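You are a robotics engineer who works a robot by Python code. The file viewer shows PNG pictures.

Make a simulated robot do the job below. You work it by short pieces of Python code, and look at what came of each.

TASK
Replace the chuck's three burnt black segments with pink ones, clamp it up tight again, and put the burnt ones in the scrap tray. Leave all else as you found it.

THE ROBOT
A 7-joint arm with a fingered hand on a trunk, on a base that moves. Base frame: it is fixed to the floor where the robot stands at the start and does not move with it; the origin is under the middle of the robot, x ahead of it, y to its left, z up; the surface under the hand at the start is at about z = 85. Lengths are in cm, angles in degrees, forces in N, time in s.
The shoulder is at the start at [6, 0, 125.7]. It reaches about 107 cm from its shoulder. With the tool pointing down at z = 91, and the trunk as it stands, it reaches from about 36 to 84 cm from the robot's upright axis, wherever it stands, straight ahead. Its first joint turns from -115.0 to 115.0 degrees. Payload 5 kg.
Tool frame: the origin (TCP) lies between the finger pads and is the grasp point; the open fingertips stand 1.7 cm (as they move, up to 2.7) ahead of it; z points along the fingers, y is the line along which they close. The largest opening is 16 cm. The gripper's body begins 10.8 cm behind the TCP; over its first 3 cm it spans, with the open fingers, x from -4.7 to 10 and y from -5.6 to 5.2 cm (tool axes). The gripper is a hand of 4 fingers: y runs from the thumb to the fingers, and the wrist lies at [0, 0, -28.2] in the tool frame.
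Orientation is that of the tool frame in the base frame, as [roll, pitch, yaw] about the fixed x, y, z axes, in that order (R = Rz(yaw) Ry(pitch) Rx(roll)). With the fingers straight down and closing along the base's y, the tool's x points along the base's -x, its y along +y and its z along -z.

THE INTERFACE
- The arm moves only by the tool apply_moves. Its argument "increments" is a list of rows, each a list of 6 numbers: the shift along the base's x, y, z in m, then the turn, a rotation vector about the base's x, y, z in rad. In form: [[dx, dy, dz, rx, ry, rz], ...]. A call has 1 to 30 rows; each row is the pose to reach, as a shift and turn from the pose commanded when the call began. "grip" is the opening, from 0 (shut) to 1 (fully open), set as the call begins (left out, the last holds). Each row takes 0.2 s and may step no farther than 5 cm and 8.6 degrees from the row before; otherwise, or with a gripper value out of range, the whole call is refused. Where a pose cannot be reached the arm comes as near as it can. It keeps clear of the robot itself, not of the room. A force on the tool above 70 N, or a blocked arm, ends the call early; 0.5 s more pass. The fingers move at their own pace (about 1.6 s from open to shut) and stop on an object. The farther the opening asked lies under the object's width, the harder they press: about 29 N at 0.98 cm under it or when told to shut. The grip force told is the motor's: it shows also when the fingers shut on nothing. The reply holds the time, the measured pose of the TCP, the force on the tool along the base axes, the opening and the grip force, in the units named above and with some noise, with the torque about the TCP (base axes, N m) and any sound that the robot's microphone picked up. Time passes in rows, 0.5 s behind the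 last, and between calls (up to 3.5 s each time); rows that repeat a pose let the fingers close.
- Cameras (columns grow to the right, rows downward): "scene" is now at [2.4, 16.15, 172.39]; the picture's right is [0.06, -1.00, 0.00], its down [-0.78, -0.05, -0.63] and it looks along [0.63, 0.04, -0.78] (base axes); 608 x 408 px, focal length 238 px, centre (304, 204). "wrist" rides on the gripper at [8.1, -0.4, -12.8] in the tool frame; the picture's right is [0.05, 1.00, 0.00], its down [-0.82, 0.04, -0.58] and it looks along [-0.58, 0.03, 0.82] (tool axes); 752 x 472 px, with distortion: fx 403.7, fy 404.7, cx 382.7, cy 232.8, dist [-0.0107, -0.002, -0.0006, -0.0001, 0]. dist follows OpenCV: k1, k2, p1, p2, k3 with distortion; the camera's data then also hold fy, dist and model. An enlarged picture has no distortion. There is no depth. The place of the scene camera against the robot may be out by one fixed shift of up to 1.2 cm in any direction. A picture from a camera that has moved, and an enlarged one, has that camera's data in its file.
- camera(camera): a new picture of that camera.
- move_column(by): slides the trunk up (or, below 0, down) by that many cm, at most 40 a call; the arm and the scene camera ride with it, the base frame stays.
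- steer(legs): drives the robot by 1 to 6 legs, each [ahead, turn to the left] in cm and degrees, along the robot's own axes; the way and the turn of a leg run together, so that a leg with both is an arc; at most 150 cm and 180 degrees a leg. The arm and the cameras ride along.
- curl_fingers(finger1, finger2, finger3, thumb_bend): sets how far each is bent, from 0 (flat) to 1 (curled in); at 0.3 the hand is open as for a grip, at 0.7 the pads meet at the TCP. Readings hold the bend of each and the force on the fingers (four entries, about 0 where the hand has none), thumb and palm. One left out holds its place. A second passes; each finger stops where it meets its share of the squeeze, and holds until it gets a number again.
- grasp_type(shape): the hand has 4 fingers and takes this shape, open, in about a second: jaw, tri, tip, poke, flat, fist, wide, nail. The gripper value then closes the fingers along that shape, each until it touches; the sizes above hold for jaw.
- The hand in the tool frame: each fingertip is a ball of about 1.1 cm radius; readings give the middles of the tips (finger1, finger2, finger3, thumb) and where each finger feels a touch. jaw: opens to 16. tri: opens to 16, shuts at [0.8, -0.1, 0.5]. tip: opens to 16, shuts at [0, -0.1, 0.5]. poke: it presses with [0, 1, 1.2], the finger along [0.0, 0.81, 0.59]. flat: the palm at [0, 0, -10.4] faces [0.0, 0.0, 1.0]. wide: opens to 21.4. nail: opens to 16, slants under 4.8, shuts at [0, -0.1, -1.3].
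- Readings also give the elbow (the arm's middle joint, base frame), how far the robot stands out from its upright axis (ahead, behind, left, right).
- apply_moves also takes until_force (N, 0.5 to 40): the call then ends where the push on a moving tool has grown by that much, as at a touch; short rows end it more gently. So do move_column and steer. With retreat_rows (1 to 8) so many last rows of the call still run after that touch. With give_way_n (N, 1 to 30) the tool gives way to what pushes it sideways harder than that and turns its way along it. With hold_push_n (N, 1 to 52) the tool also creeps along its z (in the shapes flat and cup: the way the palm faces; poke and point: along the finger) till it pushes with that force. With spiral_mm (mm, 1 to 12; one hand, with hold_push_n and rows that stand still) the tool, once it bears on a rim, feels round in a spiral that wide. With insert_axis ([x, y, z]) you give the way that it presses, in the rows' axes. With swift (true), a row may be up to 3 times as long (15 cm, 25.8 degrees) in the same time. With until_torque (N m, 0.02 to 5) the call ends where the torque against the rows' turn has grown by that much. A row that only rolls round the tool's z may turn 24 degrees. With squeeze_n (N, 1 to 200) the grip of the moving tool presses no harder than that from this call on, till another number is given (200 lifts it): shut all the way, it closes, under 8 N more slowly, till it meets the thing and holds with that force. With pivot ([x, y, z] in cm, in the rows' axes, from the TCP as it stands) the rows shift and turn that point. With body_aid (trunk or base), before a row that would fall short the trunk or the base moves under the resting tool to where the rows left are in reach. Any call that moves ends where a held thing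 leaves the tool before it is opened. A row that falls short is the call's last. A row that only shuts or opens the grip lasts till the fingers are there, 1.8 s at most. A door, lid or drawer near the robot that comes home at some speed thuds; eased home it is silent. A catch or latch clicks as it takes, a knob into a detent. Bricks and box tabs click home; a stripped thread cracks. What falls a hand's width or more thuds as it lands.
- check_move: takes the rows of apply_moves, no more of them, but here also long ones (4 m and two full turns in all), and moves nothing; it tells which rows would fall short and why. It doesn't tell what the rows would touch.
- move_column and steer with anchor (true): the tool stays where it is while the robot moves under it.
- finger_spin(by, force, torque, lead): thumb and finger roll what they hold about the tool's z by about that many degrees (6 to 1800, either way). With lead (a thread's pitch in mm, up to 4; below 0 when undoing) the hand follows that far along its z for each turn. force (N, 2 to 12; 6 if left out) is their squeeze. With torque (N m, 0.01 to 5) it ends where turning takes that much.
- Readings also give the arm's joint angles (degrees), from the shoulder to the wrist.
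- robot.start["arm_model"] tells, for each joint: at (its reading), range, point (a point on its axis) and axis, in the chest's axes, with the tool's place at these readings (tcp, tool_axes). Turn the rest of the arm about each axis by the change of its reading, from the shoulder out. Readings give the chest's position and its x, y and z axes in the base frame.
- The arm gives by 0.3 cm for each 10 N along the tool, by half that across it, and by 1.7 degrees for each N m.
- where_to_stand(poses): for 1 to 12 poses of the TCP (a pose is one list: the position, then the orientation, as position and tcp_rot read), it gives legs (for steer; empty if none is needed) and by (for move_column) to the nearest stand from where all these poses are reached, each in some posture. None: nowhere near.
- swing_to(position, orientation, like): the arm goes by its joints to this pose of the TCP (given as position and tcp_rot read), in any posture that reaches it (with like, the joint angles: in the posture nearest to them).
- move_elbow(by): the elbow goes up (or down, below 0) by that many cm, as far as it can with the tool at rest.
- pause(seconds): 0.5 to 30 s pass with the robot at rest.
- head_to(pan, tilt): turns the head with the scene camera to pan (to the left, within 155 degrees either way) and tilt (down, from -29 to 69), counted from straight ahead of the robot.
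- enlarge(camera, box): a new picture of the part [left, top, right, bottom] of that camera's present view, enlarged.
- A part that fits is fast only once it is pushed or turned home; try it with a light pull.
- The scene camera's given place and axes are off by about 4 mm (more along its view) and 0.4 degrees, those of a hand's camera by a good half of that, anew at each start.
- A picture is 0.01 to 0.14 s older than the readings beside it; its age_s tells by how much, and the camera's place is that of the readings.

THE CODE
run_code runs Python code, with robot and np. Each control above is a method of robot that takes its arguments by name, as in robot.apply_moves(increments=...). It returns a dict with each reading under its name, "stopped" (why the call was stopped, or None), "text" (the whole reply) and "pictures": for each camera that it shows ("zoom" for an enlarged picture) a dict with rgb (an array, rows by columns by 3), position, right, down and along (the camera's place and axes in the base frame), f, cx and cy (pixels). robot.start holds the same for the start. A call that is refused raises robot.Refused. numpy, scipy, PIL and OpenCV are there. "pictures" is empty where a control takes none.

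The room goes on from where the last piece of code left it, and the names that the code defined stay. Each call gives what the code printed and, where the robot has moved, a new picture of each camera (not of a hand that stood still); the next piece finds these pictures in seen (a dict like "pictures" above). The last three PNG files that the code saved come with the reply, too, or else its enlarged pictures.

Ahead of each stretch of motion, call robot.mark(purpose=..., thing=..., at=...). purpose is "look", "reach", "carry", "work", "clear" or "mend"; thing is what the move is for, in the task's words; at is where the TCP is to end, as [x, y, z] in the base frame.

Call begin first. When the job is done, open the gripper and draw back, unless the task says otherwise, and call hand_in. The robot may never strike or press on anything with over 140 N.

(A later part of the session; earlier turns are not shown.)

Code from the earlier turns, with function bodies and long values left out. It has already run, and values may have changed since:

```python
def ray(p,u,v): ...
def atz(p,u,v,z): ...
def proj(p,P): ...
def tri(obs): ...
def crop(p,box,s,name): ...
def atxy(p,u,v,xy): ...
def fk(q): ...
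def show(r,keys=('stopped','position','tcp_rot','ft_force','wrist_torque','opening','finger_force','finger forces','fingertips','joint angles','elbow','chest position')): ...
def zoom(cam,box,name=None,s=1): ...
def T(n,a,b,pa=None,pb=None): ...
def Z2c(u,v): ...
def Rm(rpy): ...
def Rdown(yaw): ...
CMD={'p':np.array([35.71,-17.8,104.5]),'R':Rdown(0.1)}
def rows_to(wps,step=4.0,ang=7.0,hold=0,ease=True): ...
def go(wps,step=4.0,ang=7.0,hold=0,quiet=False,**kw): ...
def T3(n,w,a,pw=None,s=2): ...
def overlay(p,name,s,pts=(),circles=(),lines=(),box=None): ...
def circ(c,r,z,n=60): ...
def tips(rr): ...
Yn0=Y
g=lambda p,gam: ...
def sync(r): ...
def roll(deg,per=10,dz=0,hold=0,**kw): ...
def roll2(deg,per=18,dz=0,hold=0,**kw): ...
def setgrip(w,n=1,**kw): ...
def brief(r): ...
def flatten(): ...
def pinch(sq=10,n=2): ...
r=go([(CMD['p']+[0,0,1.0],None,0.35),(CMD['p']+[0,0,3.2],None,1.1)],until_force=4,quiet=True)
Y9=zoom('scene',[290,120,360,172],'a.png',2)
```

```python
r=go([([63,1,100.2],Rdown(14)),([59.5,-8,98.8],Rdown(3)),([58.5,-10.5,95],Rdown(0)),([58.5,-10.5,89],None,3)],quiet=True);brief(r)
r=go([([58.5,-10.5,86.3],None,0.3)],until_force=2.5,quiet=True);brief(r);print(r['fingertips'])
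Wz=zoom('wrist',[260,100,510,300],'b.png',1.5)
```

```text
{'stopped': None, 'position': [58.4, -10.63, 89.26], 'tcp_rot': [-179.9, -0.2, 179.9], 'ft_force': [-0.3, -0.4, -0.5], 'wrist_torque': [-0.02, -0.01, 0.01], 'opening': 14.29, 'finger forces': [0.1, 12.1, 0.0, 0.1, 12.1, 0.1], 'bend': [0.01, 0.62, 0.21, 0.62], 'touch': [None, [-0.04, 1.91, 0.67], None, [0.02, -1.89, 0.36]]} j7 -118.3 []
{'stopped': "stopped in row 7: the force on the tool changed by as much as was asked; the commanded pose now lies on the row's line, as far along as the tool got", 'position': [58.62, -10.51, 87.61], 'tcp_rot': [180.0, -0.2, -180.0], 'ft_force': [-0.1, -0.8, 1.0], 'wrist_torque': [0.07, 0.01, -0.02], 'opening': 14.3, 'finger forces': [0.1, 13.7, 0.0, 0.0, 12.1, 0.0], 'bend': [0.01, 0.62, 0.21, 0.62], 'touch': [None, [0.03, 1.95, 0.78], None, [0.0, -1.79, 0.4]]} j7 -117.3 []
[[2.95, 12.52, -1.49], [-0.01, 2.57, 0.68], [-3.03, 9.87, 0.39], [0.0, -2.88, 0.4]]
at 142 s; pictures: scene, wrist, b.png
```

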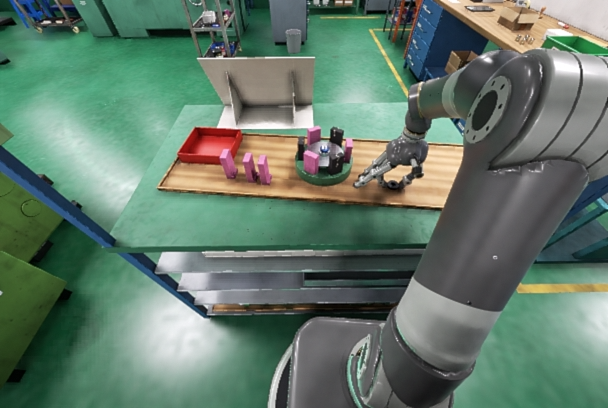

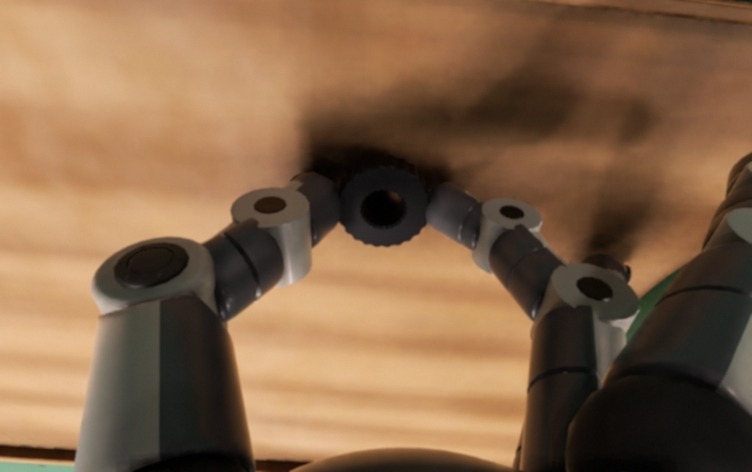

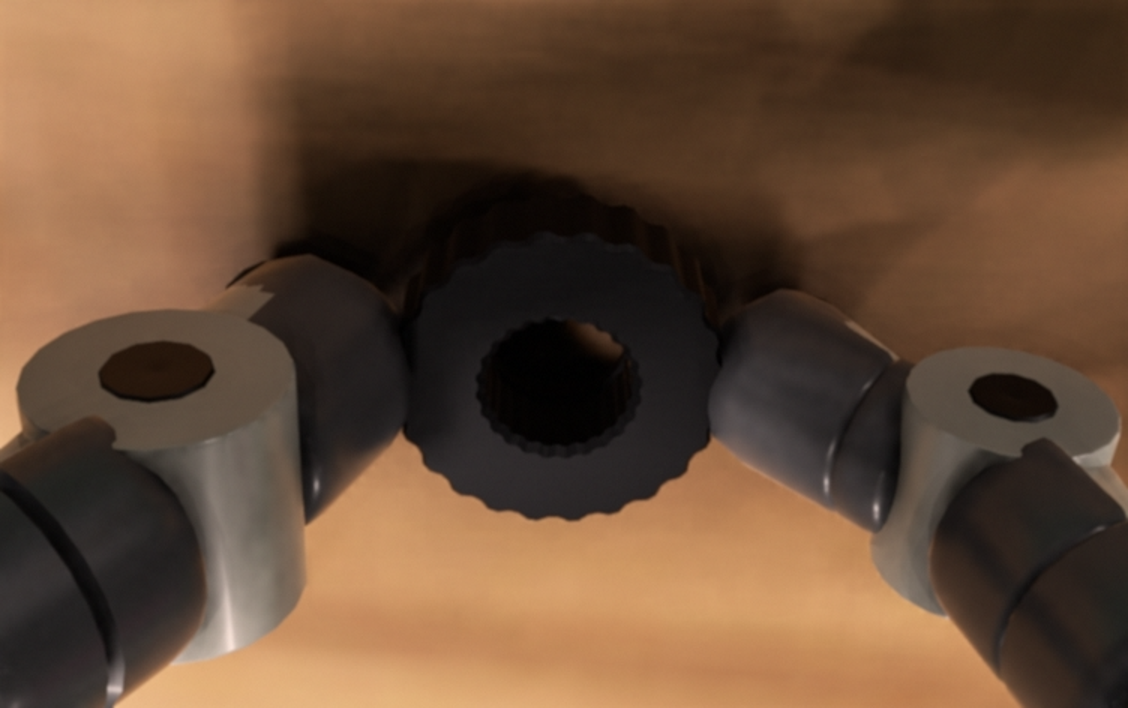

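```python
def atx(p,u,v,x):
    o,d=ray(p,u,v); return o+d*(x-o[0])/d[0]
def shifted(p,dv):
    q=dict(p);q['position']=np.array(p['position'])+dv;return q
SO=np.array([0.1,-0.45,0.2])
q=shifted(Yn0,SO);t=np.array([67.55,12.6,95.68])
for n,(u,v),x in [('f1 tip',(165,430),-3),('f1 dist',(222,402),-4.15),('f1 mid',(322,305),-4.3),('f1 mid bottom',(322,349),-4.3),('f1 dist bottom',(222,435),-4.15),('f3 dist',(225,253),1.85),('f3 mid',(323,156),1.7),('f2 tip',(480,428),0),('f2 dist',(419,393),-1.15),('th tip',(752,432),0),('th dist',(793,394),-1.35),('th mid',(886,283),-1.5),('th mid bot',(886,325),-1.5),('th mid right',(941,283),-1.5)]:
    print(n,atx(q,u/2,v/2,t[0]+x)-t)
Cc=np.array([67.65,12.68])
q=shifted(Y9,SO)
L=[circ(Cc,0.7,95.55),circ(Cc,1.4,94.45),circ(Cc,1.4,93.4),circ(Cc,1.8,93.35),circ(Cc,1.8,91.8),circ(Cc,6.5,91.8),circ(Cc,6.5,91.2),circ(Cc,10.1,89.8)]
overlay(q,'a.png',2,lines=L)
```

```text
f1 tip [-3.   12.06  1.31]
f1 dist [-4.15 10.35  3.16]
f1 mid [-4.3   7.7   6.35]
f1 mid bottom [-4.3   7.71  5.03]
f1 dist bottom [-4.15 10.39  2.11]
f3 dist [ 1.85 10.79  3.56]
f3 mid [1.7  8.07 6.72]
f2 tip [ 0.    3.65 -0.53]
f2 dist [-1.15  5.33  1.43]
th tip [ 0.   -3.89 -0.33]
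th dist [-1.35 -4.7   1.99]
th mid [-1.5  -6.65  5.64]
th mid bot [-1.5  -6.83  4.37]
th mid right [-1.5  -8.05  5.7 ]
at 142 s; pictures: a.png
```

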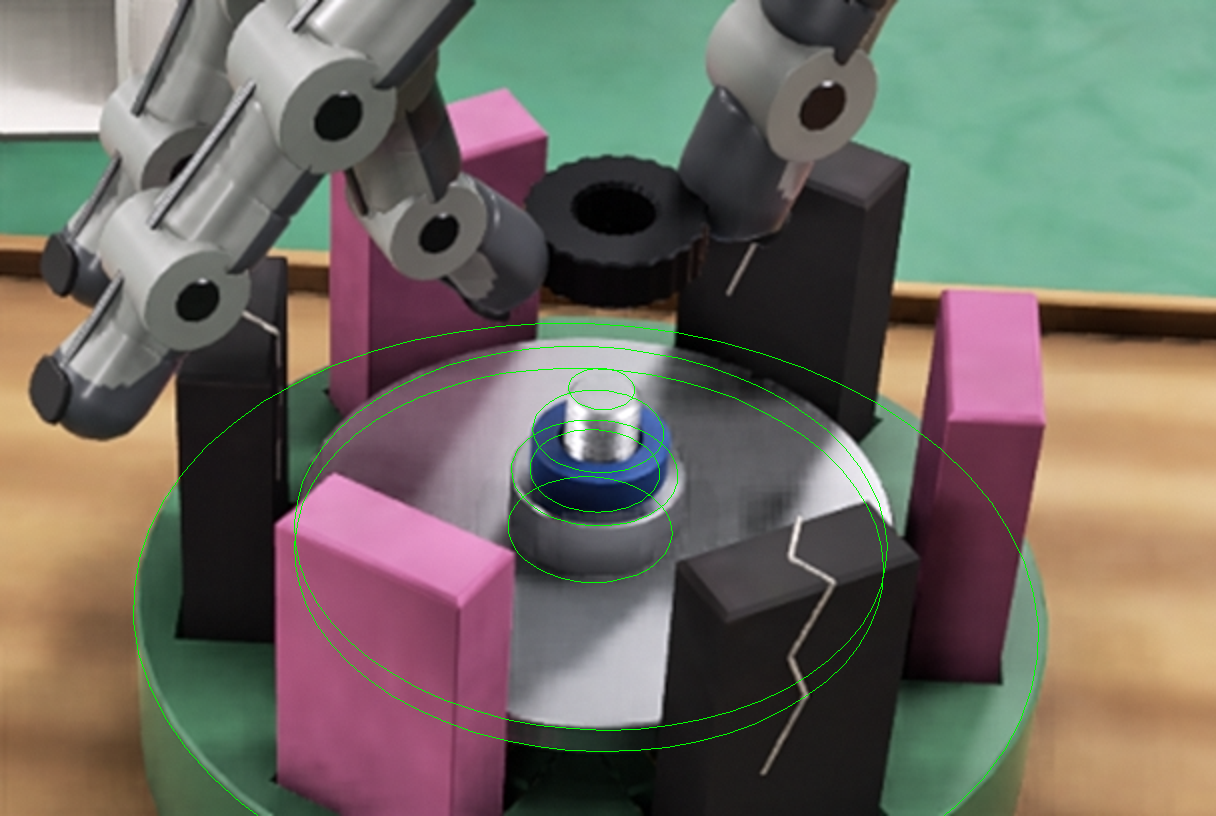

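```python
CMD['R']=Rdown(0)
robot.mark(purpose='clear',thing="chuck's clamp nut",at=[58.5,-10.5,91])
r=go([(CMD['p']+[0,0,0.05],None)],grip=4.9/16,hold=1,quiet=True);brief(r)
Wnut=zoom('wrist',[260,100,510,300],'c.png',1.2)
robot.mark(purpose='reach',thing="chuck's clamp disc",at=[67.68,12.7,93.75])
r=go([([58.6,-10.4,91],None,2),([59.5,-8.5,97.5],Rdown(-0.5)),([62.5,0,100],Rdown(-1.3)),([67,11,99.8],Rdown(-2.3)),([67.68,12.7,98.3],None,2)],quiet=True);brief(r)
Wz=zoom('wrist',[200,60,560,286]);overlay(Wz,'b.png',2,circles=[(t,1.1) for t in tips(r)],lines=[circ(Cc,1.85,93.45),circ(Cc,6.5,91.95),circ(Cc,0.7,95.4)])
Ya=zoom('scene',[330,150,430,215],'a.png',1.5)
```

```text
{'stopped': None, 'position': [58.63, -10.53, 87.66], 'tcp_rot': [-179.9, -0.2, -180.0], 'ft_force': [0.6, 0.4, 0.0], 'wrist_torque': [0.03, -0.01, 0.01], 'opening': 4.76, 'finger forces': [0.0, 0.0, 0.0, 0.0, 0.1, 0.0], 'bend': [0.02, 0.57, 0.06, 0.58]} j7 -117.3 []
{'stopped': None, 'position': [67.68, 12.75, 98.44], 'tcp_rot': [-179.6, -0.1, 177.9], 'ft_force': [0.6, 0.2, -0.1], 'wrist_torque': [-0.03, 0.01, 0.02], 'opening': 4.77, 'finger forces': [0.0, 0.0, 0.0, 0.0, 0.0, 0.0], 'bend': [0.02, 0.57, 0.01, 0.58]} j7 -101.3 []
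at 146 s; pictures: scene, wrist, c.png, b.png, a.png
```

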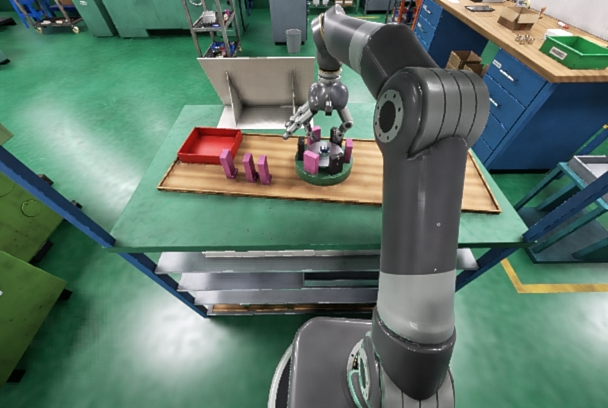

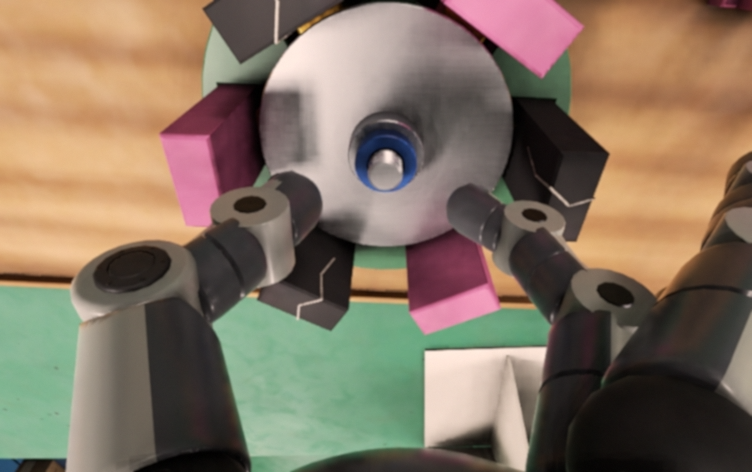

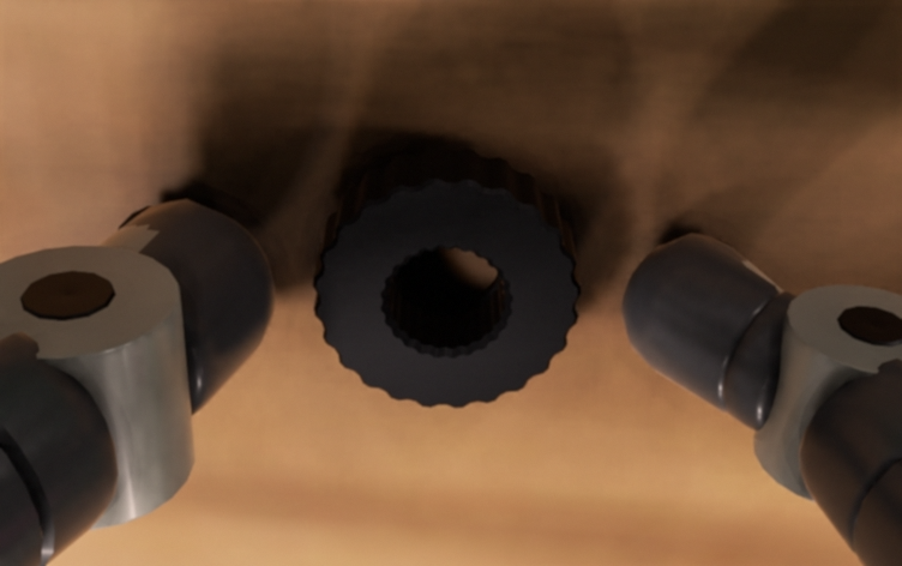

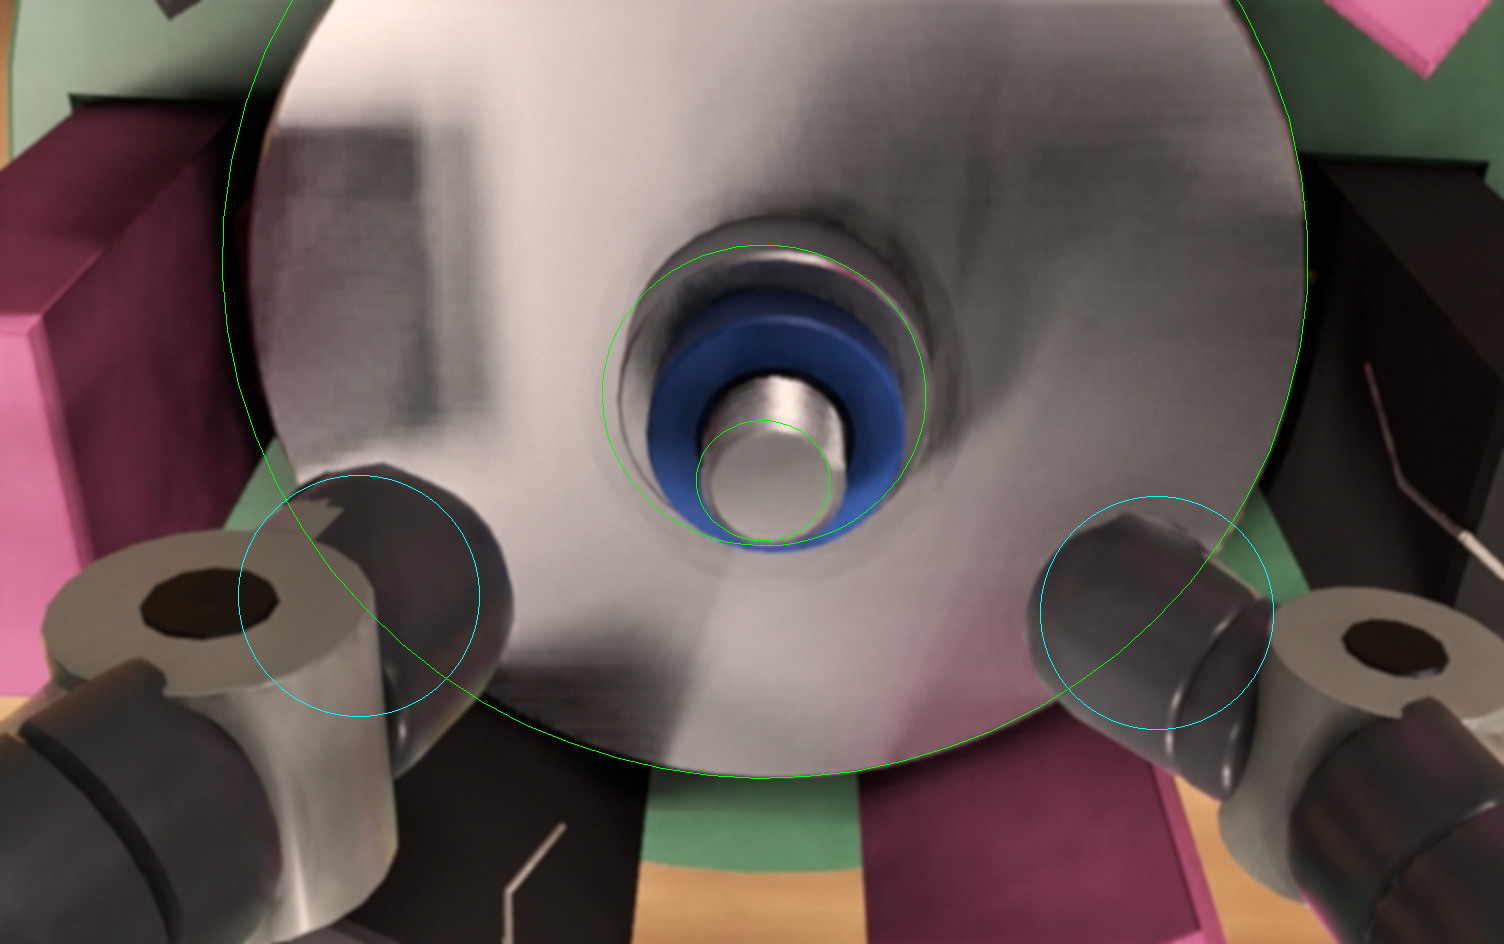

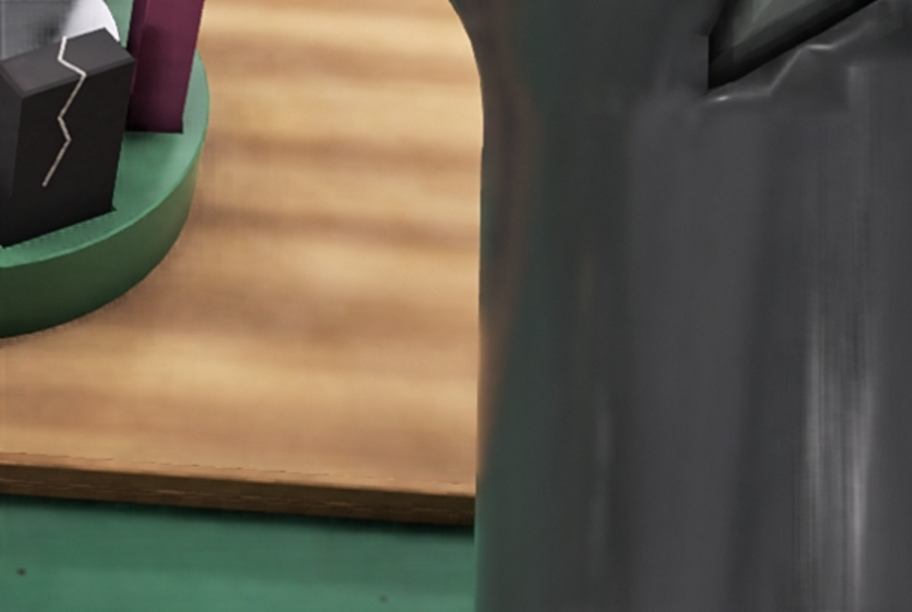

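```python
r=go([([67.68,12.75,95.2],None,1.0),([67.68,12.75,93.7],None,0.4)],until_force=3,quiet=True);brief(r)
Wh0=zoom('wrist',[200,60,560,286],'c.png',1.5)
r=setgrip(0,n=2,squeeze_n=20);brief(r);print(r['fingertips'])
r=robot.curl_fingers(finger1=0,finger3=0);brief(r);print(r['fingertips'])
Wh1=zoom('wrist',[200,60,560,286],'b.png',1.5)
Yh1=zoom('scene',[274,110,375,178],'a.png',2)
```

```text
{'stopped': None, 'position': [67.4, 12.75, 93.72], 'tcp_rot': [-179.7, -0.1, 177.9], 'ft_force': [-0.6, 0.2, 0.1], 'wrist_torque': [0.04, -0.03, -0.02], 'opening': 4.77, 'finger forces': [0.0, 0.6, 0.0, 0.0, 0.1, 0.0], 'bend': [0.02, 0.58, 0.01, 0.58], 'touch': [None, [-0.25, 3.48, 1.88], None, None]} j7 -97.0 []
{'stopped': None, 'position': [67.49, 12.79, 93.64], 'tcp_rot': [-179.6, -0.1, 177.9], 'mean force': [-0.06, -0.24, 0.49], 'ft_force': [-0.8, -1.3, 0.2], 'wrist_torque': [-0.04, -0.01, 0.01], 'opening': 3.17, 'finger forces': [0.0, 18.8, 0.1, 0.1, 18.7, 0.0], 'bend': [0.11, 0.63, 0.09, 0.61], 'touch': [None, [-0.17, 1.81, 0.62], None, [-0.11, -1.97, 0.47]]} j7 -97.0 []
[[2.98, 11.44, -0.72], [0.06, 2.49, 0.53], [-3.11, 11.63, -0.75], [0.01, -2.87, 0.38]]
{'stopped': None, 'position': [67.51, 12.79, 93.65], 'tcp_rot': [-179.6, -0.1, 177.9], 'mean force': [-0.52, -0.05, 0.19], 'ft_force': [-0.2, 0.0, 0.3], 'wrist_torque': [-0.01, -0.03, 0.01], 'opening': 14.45, 'finger forces': [0.0, 18.8, 0.0, 0.0, 18.8, 0.0], 'bend': [0.0, 0.63, 0.05, 0.61], 'touch': [None, [-0.13, 1.8, 0.58], None, [-0.08, -2.02, 0.58]]} j7 -97.0 []
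[[2.98, 12.55, -1.66], [0.06, 2.49, 0.53], [-3.0, 12.05, -1.09], [0.01, -2.87, 0.38]]
at 151 s; pictures: scene, wrist, c.png, b.png, a.png
```

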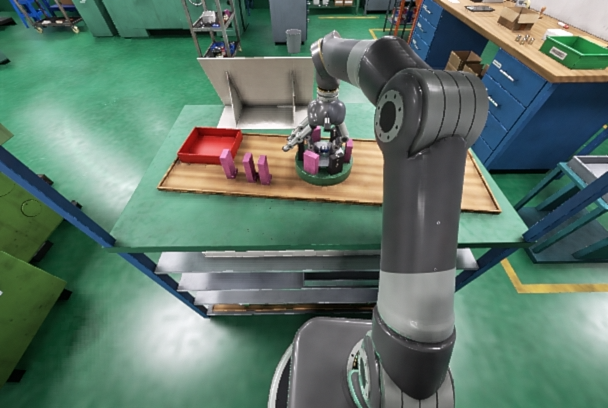

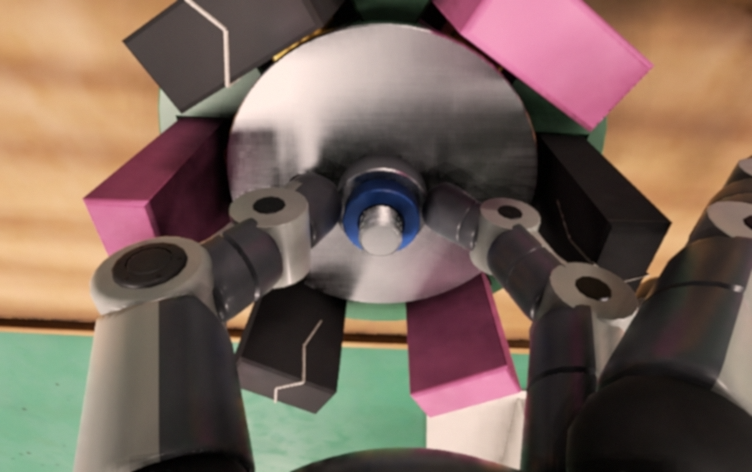

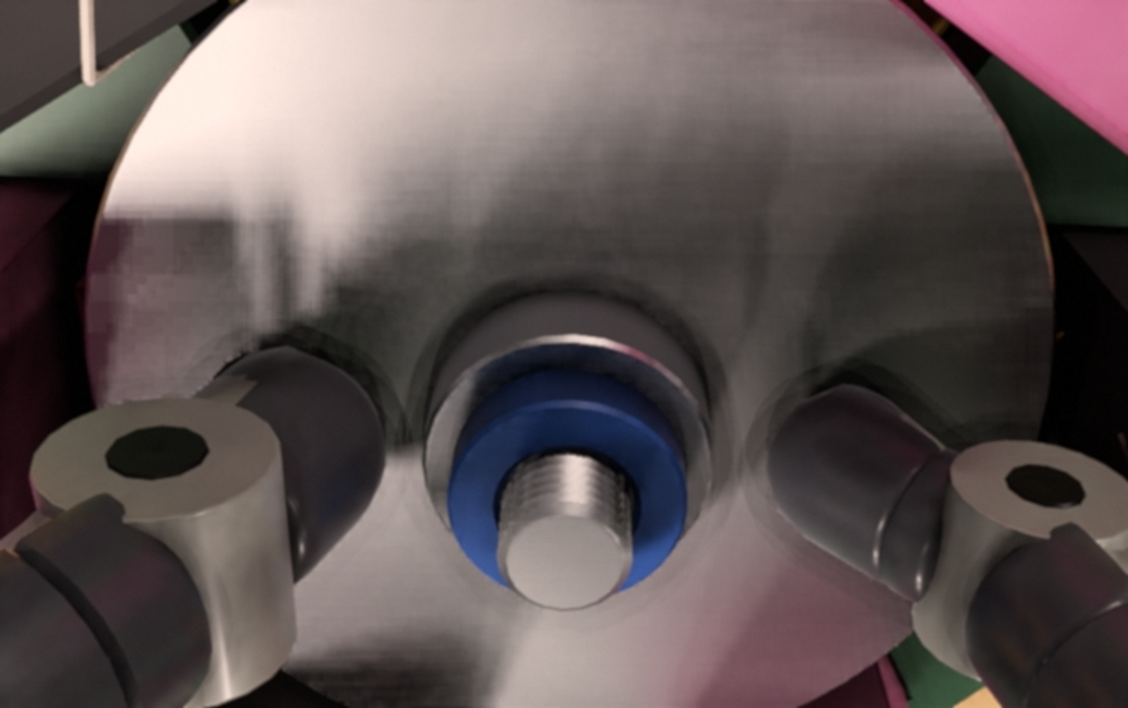

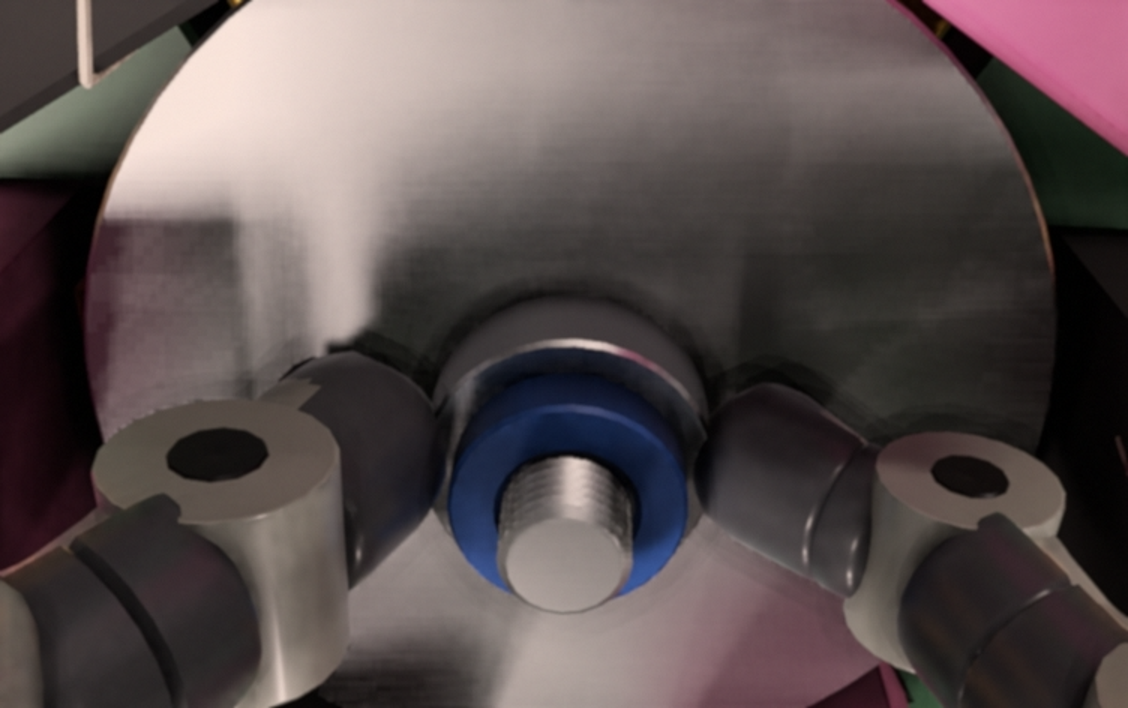

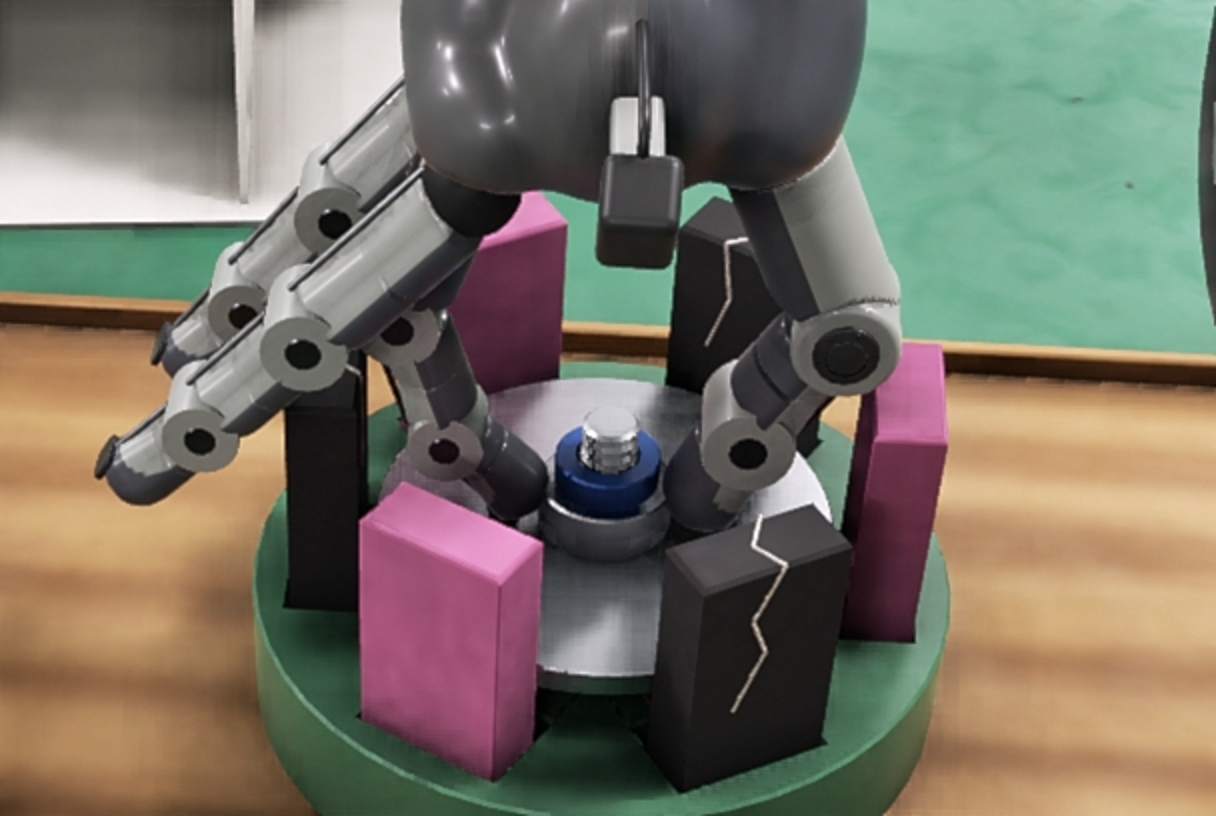

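```python
DISC_GRASP=dict(pos=np.array(r['position']),cmd=CMD['p'].copy(),rot=r['tcp_rot'])
robot.mark(purpose='carry',thing="chuck's clamp disc",at=[70,-13,90])
p=CMD['p'].copy()
r=go([(p+[0,0,1.0],None,0.35),(p+[0,0,4.5],None,0.5)],until_force=14,hold=2,quiet=True);brief(r)
Wh2=zoom('wrist',[200,0,560,286],'b.png',1.5)
Yh2=zoom('scene',[274,110,375,178],'a.png',2)
```

```text
{'stopped': None, 'position': [67.48, 12.77, 98.3], 'tcp_rot': [-179.6, 0.0, 177.9], 'mean force': [0.07, 0.13, -0.25], 'ft_force': [1.3, 0.9, -0.3], 'wrist_torque': [-0.04, 0.03, 0.04], 'opening': 14.04, 'finger forces': [0.1, 14.1, 0.0, 0.0, 14.1, 0.1], 'bend': [0.0, 0.66, 0.0, 0.63], 'touch': [None, [0.01, 1.42, 0.42], None, [-0.08, -1.56, 0.24]]} j7 -100.9 []
at 154 s; pictures: scene, wrist, b.png, a.png
```

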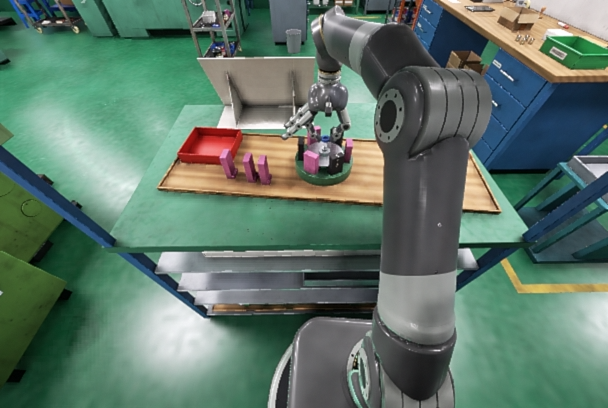

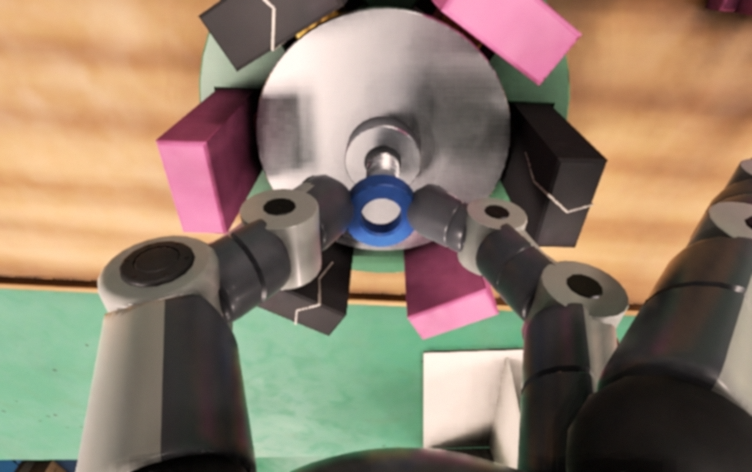

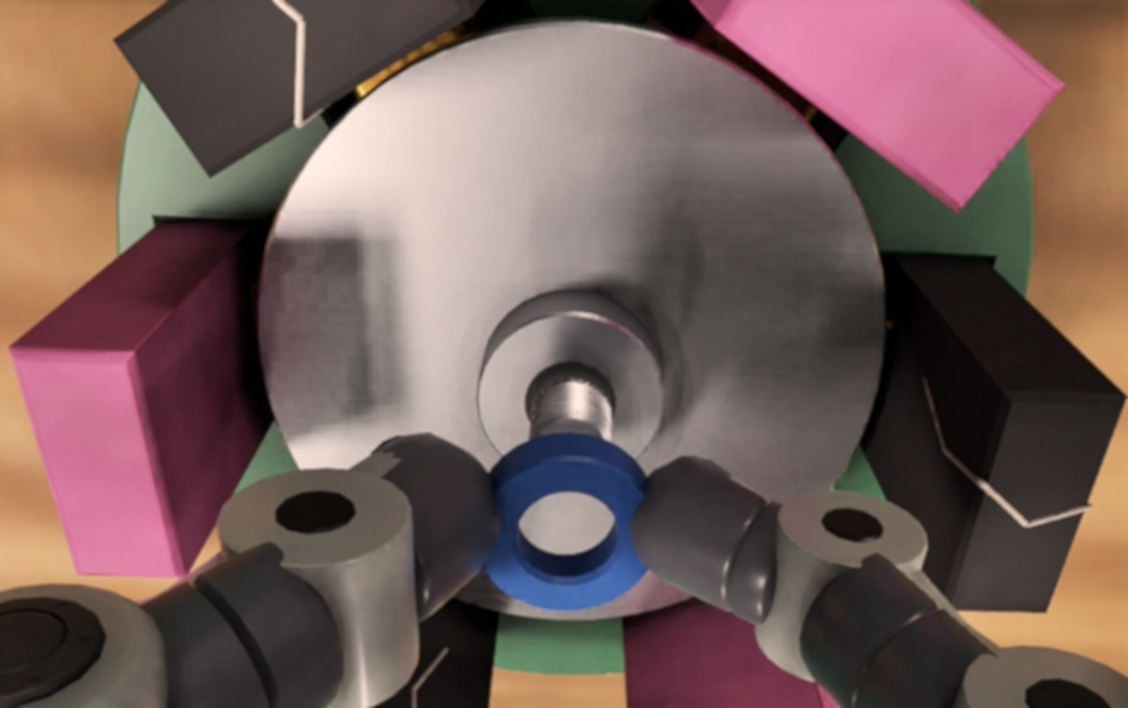

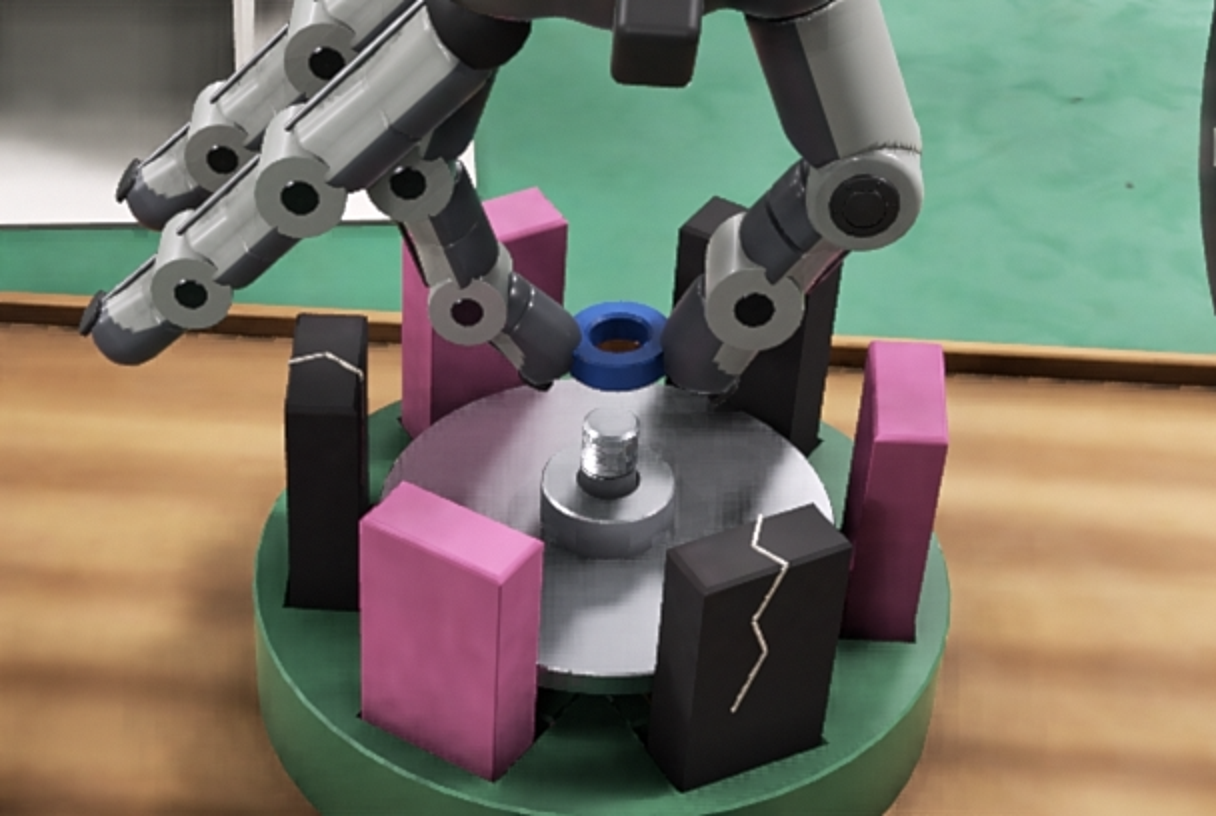

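```python
robot.mark(purpose='carry',thing="chuck's blue sleeve",at=[58.6,-10.5,88.5])
sync(r);CMD['R']=Rdown(-2.2)
r=go([([66.5,10,99.8],None,3),([63,1,100],None),([59.5,-8,98.6],None),([58.6,-10.5,95],None),([58.6,-10.5,91],None,2.5)],quiet=True);brief(r);print(r['fingertips'])
Wz=zoom('wrist',[260,70,510,290]);overlay(Wz,'b.png',1.8,lines=[circ([58.63,-10.42],1.8,86.95),circ([58.63,-10.42],1.4,r['position'][2]-0.1)])
```

```text
{'stopped': None, 'position': [58.69, -10.48, 90.93], 'tcp_rot': [-179.6, -0.1, 177.9], 'ft_force': [-0.5, 0.3, -0.4], 'wrist_torque': [-0.03, 0.03, 0.0], 'opening': 14.04, 'finger forces': [0.1, 14.2, 0.0, 0.1, 14.1, 0.0], 'bend': [0.0, 0.66, 0.0, 0.63], 'touch': [None, [-0.15, 1.4, 0.37], None, [-0.11, -1.63, 0.24]]} j7 -117.0 []
[[2.93, 12.67, -1.7], [0.0, 1.9, 0.42], [-3.0, 12.68, -1.69], [-0.02, -2.48, 0.25]]
at 157 s; pictures: scene, wrist, b.png
```

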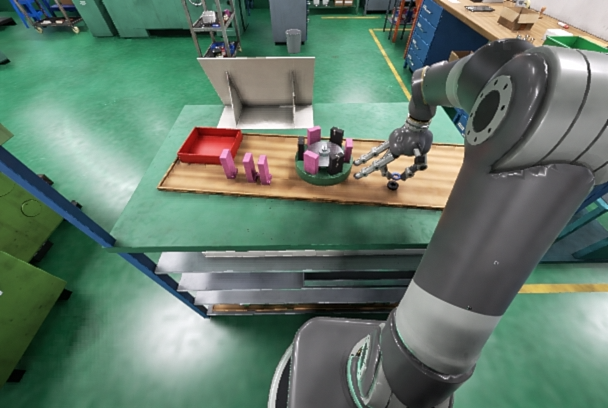

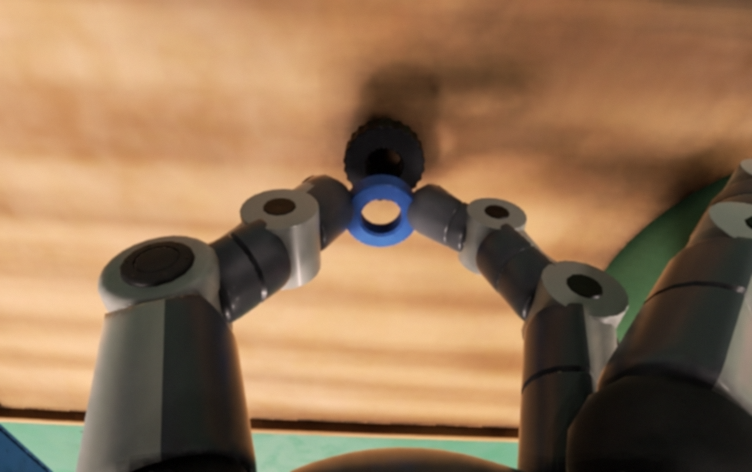

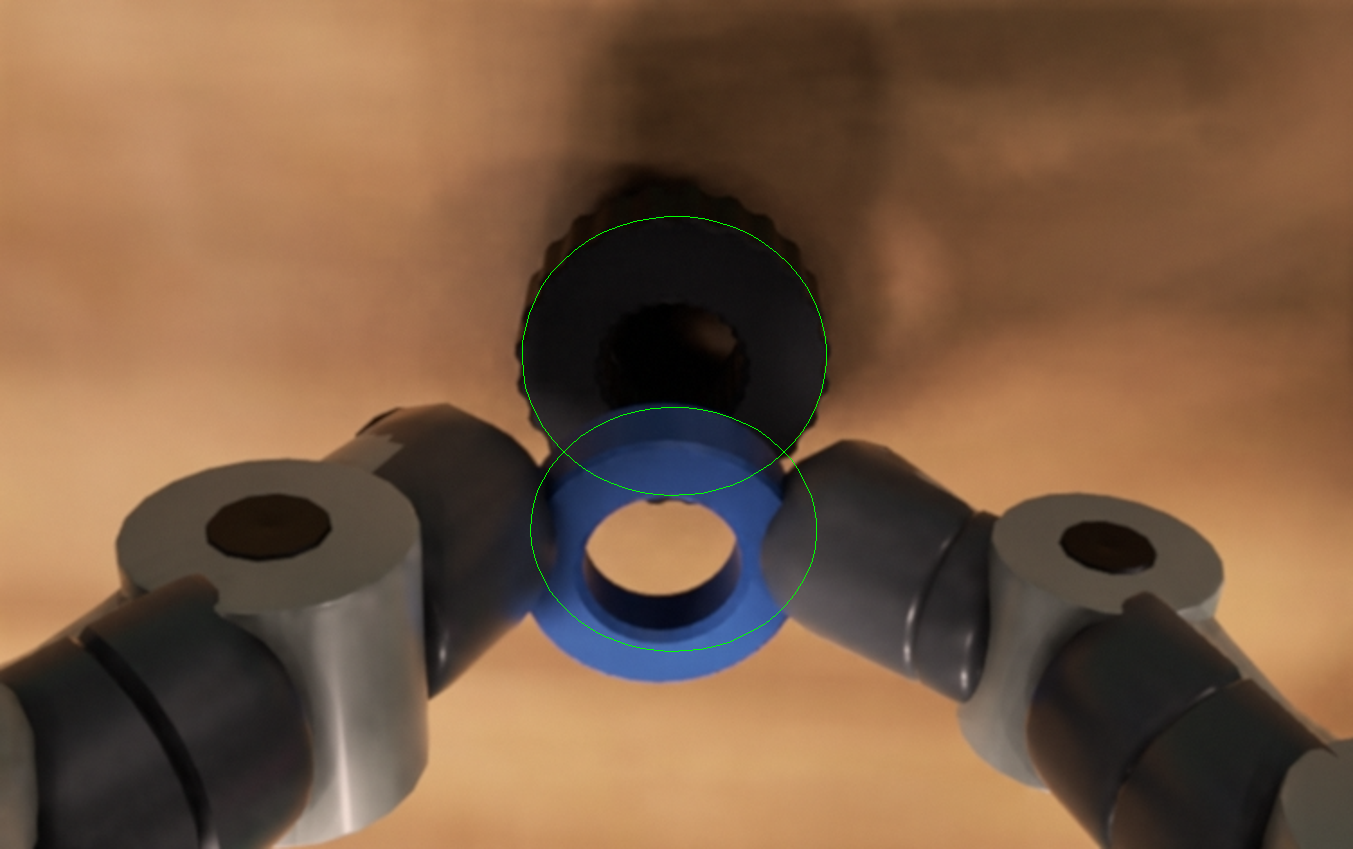

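```python
r=go([([58.4,-10.4,89.3],None,0.8),([58.4,-10.4,87.6],None,0.25)],until_force=2.5,quiet=True);brief(r)
SL_POS=np.array(r['position'])
r=setgrip(4.2,n=2);brief(r)
Wsl=zoom('wrist',[260,70,510,290]);overlay(Wsl,'b.png',1.8)
Ys=zoom('scene',[360,150,430,200],'a.png',1.5)
```

```text
{'stopped': "stopped in row 6: the force on the tool changed by as much as was asked; the commanded pose now lies on the row's line, as far along as the tool got", 'position': [58.53, -10.47, 88.94], 'tcp_rot': [-179.7, -0.1, 177.9], 'ft_force': [0.2, 0.0, 0.7], 'wrist_torque': [0.02, 0.01, -0.01], 'opening': 14.05, 'finger forces': [0.0, 16.8, 0.0, 0.0, 15.8, 0.1], 'bend': [0.0, 0.67, 0.0, 0.63], 'touch': [None, [-0.07, 1.4, 0.4], None, [-0.12, -1.62, 0.3]]} j7 -115.6 []
{'stopped': None, 'position': [58.53, -10.47, 88.91], 'tcp_rot': [-179.6, -0.1, 177.9], 'mean force': [0.22, 0.05, 0.59], 'ft_force': [-0.5, 0.9, -0.5], 'wrist_torque': [-0.01, 0.01, -0.01], 'opening': 4.21, 'finger forces': [0.0, 0.0, 0.0, 0.0, 0.0, 0.0], 'bend': [0.02, 0.6, 0.01, 0.59]} j7 -115.6 []
at 160 s; pictures: scene, wrist, b.png, a.png
```

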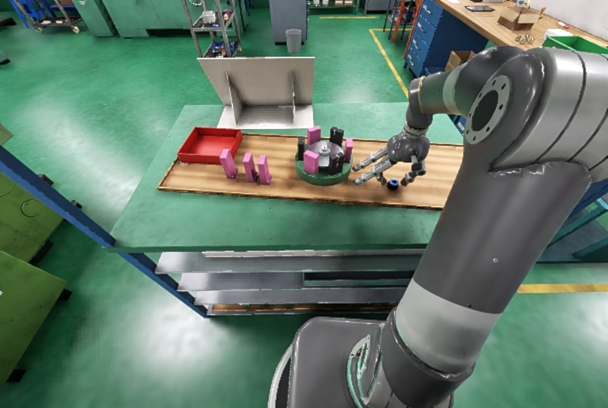

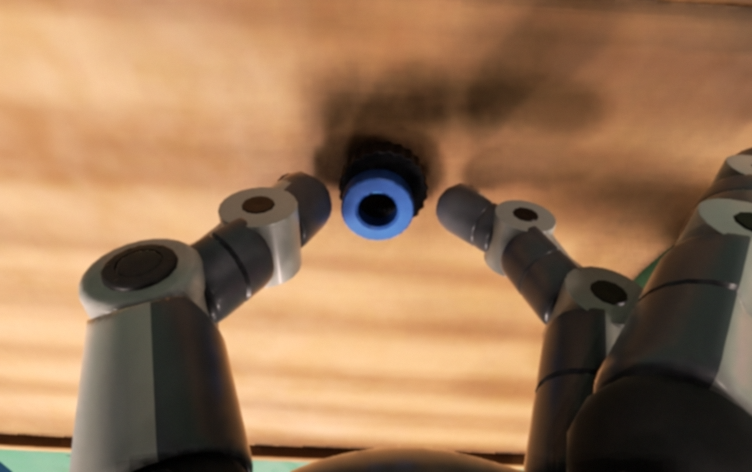

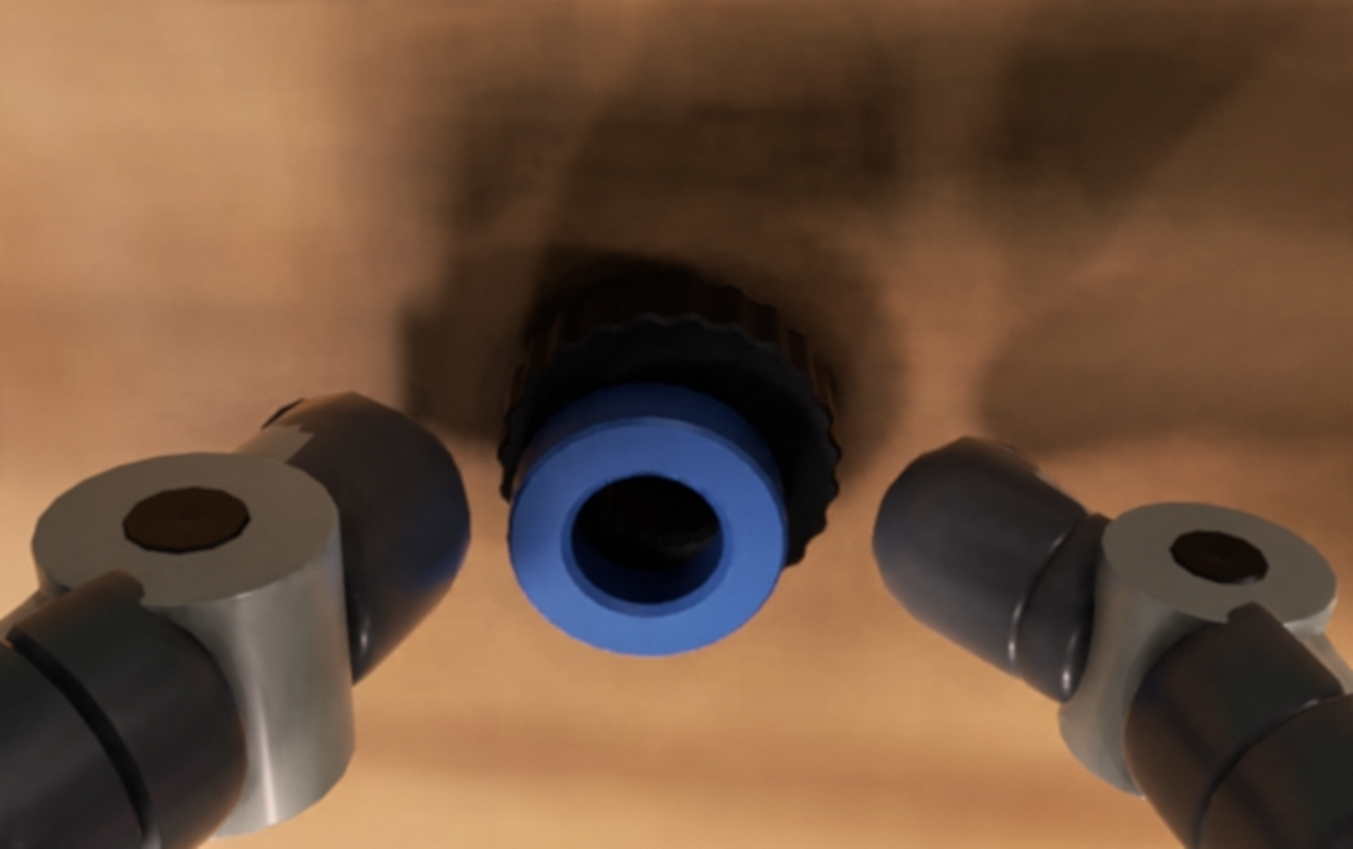

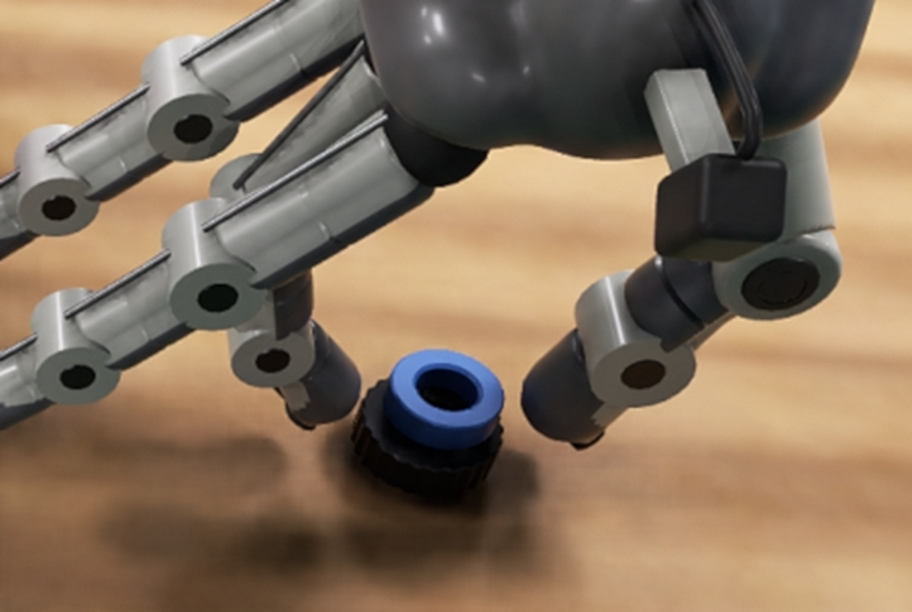

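```python
Cc=np.array([67.62,12.68])
YD=-32.3;dy=np.array([np.cos(np.radians(90+YD)),np.sin(np.radians(90+YD))])
G=Cc+1.1*dy
robot.mark(purpose='reach',thing="chuck's clamp disc",at=[G[0],G[1],91.9])
r=go([([58.55,-10.45,92],None,1.6),([59.5,-9,97.5],Rdown(-8)),([62.5,0,100],Rdown(-18)),([67.2,11.5,100],Rdown(-31)),([G[0],G[1],98.8],Rdown(YD),2)],grip=1.0,quiet=True);brief(r);print(r['fingertips'])
Wz=seen['wrist'] if False else robot.camera(camera='wrist')['pictures']['wrist']
def toolpt(r,t): return np.array(r['position'])+Rm(r['tcp_rot']).apply(t)
dz=np.array([0,0,91.85-r['position'][2]])
overlay(Wz,'b.png',2,circles=[(t+dz,1.15) for t in tips(r)],lines=[circ(Cc,6.5,91.85)])
Ys=zoom('scene',[270,95,385,185]);overlay(Ys,'a.png',2)
```

```text
{'stopped': None, 'position': [68.14, 13.64, 99.02], 'tcp_rot': [-179.8, 0.0, 147.7], 'ft_force': [-1.1, -0.3, -0.3], 'wrist_torque': [0.01, 0.0, -0.01], 'opening': 15.98, 'finger forces': [0.0, 0.0, 0.0, 0.1, 0.0, 0.0], 'bend': [0.02, 0.3, 0.01, 0.3]} j7 -72.7 []
[[2.97, 12.37, -1.4], [0.04, 8.96, 0.63], [-3.05, 12.53, -1.55], [0.04, -9.27, 0.43]]
at 163 s; pictures: scene, wrist, b.png, a.png
```

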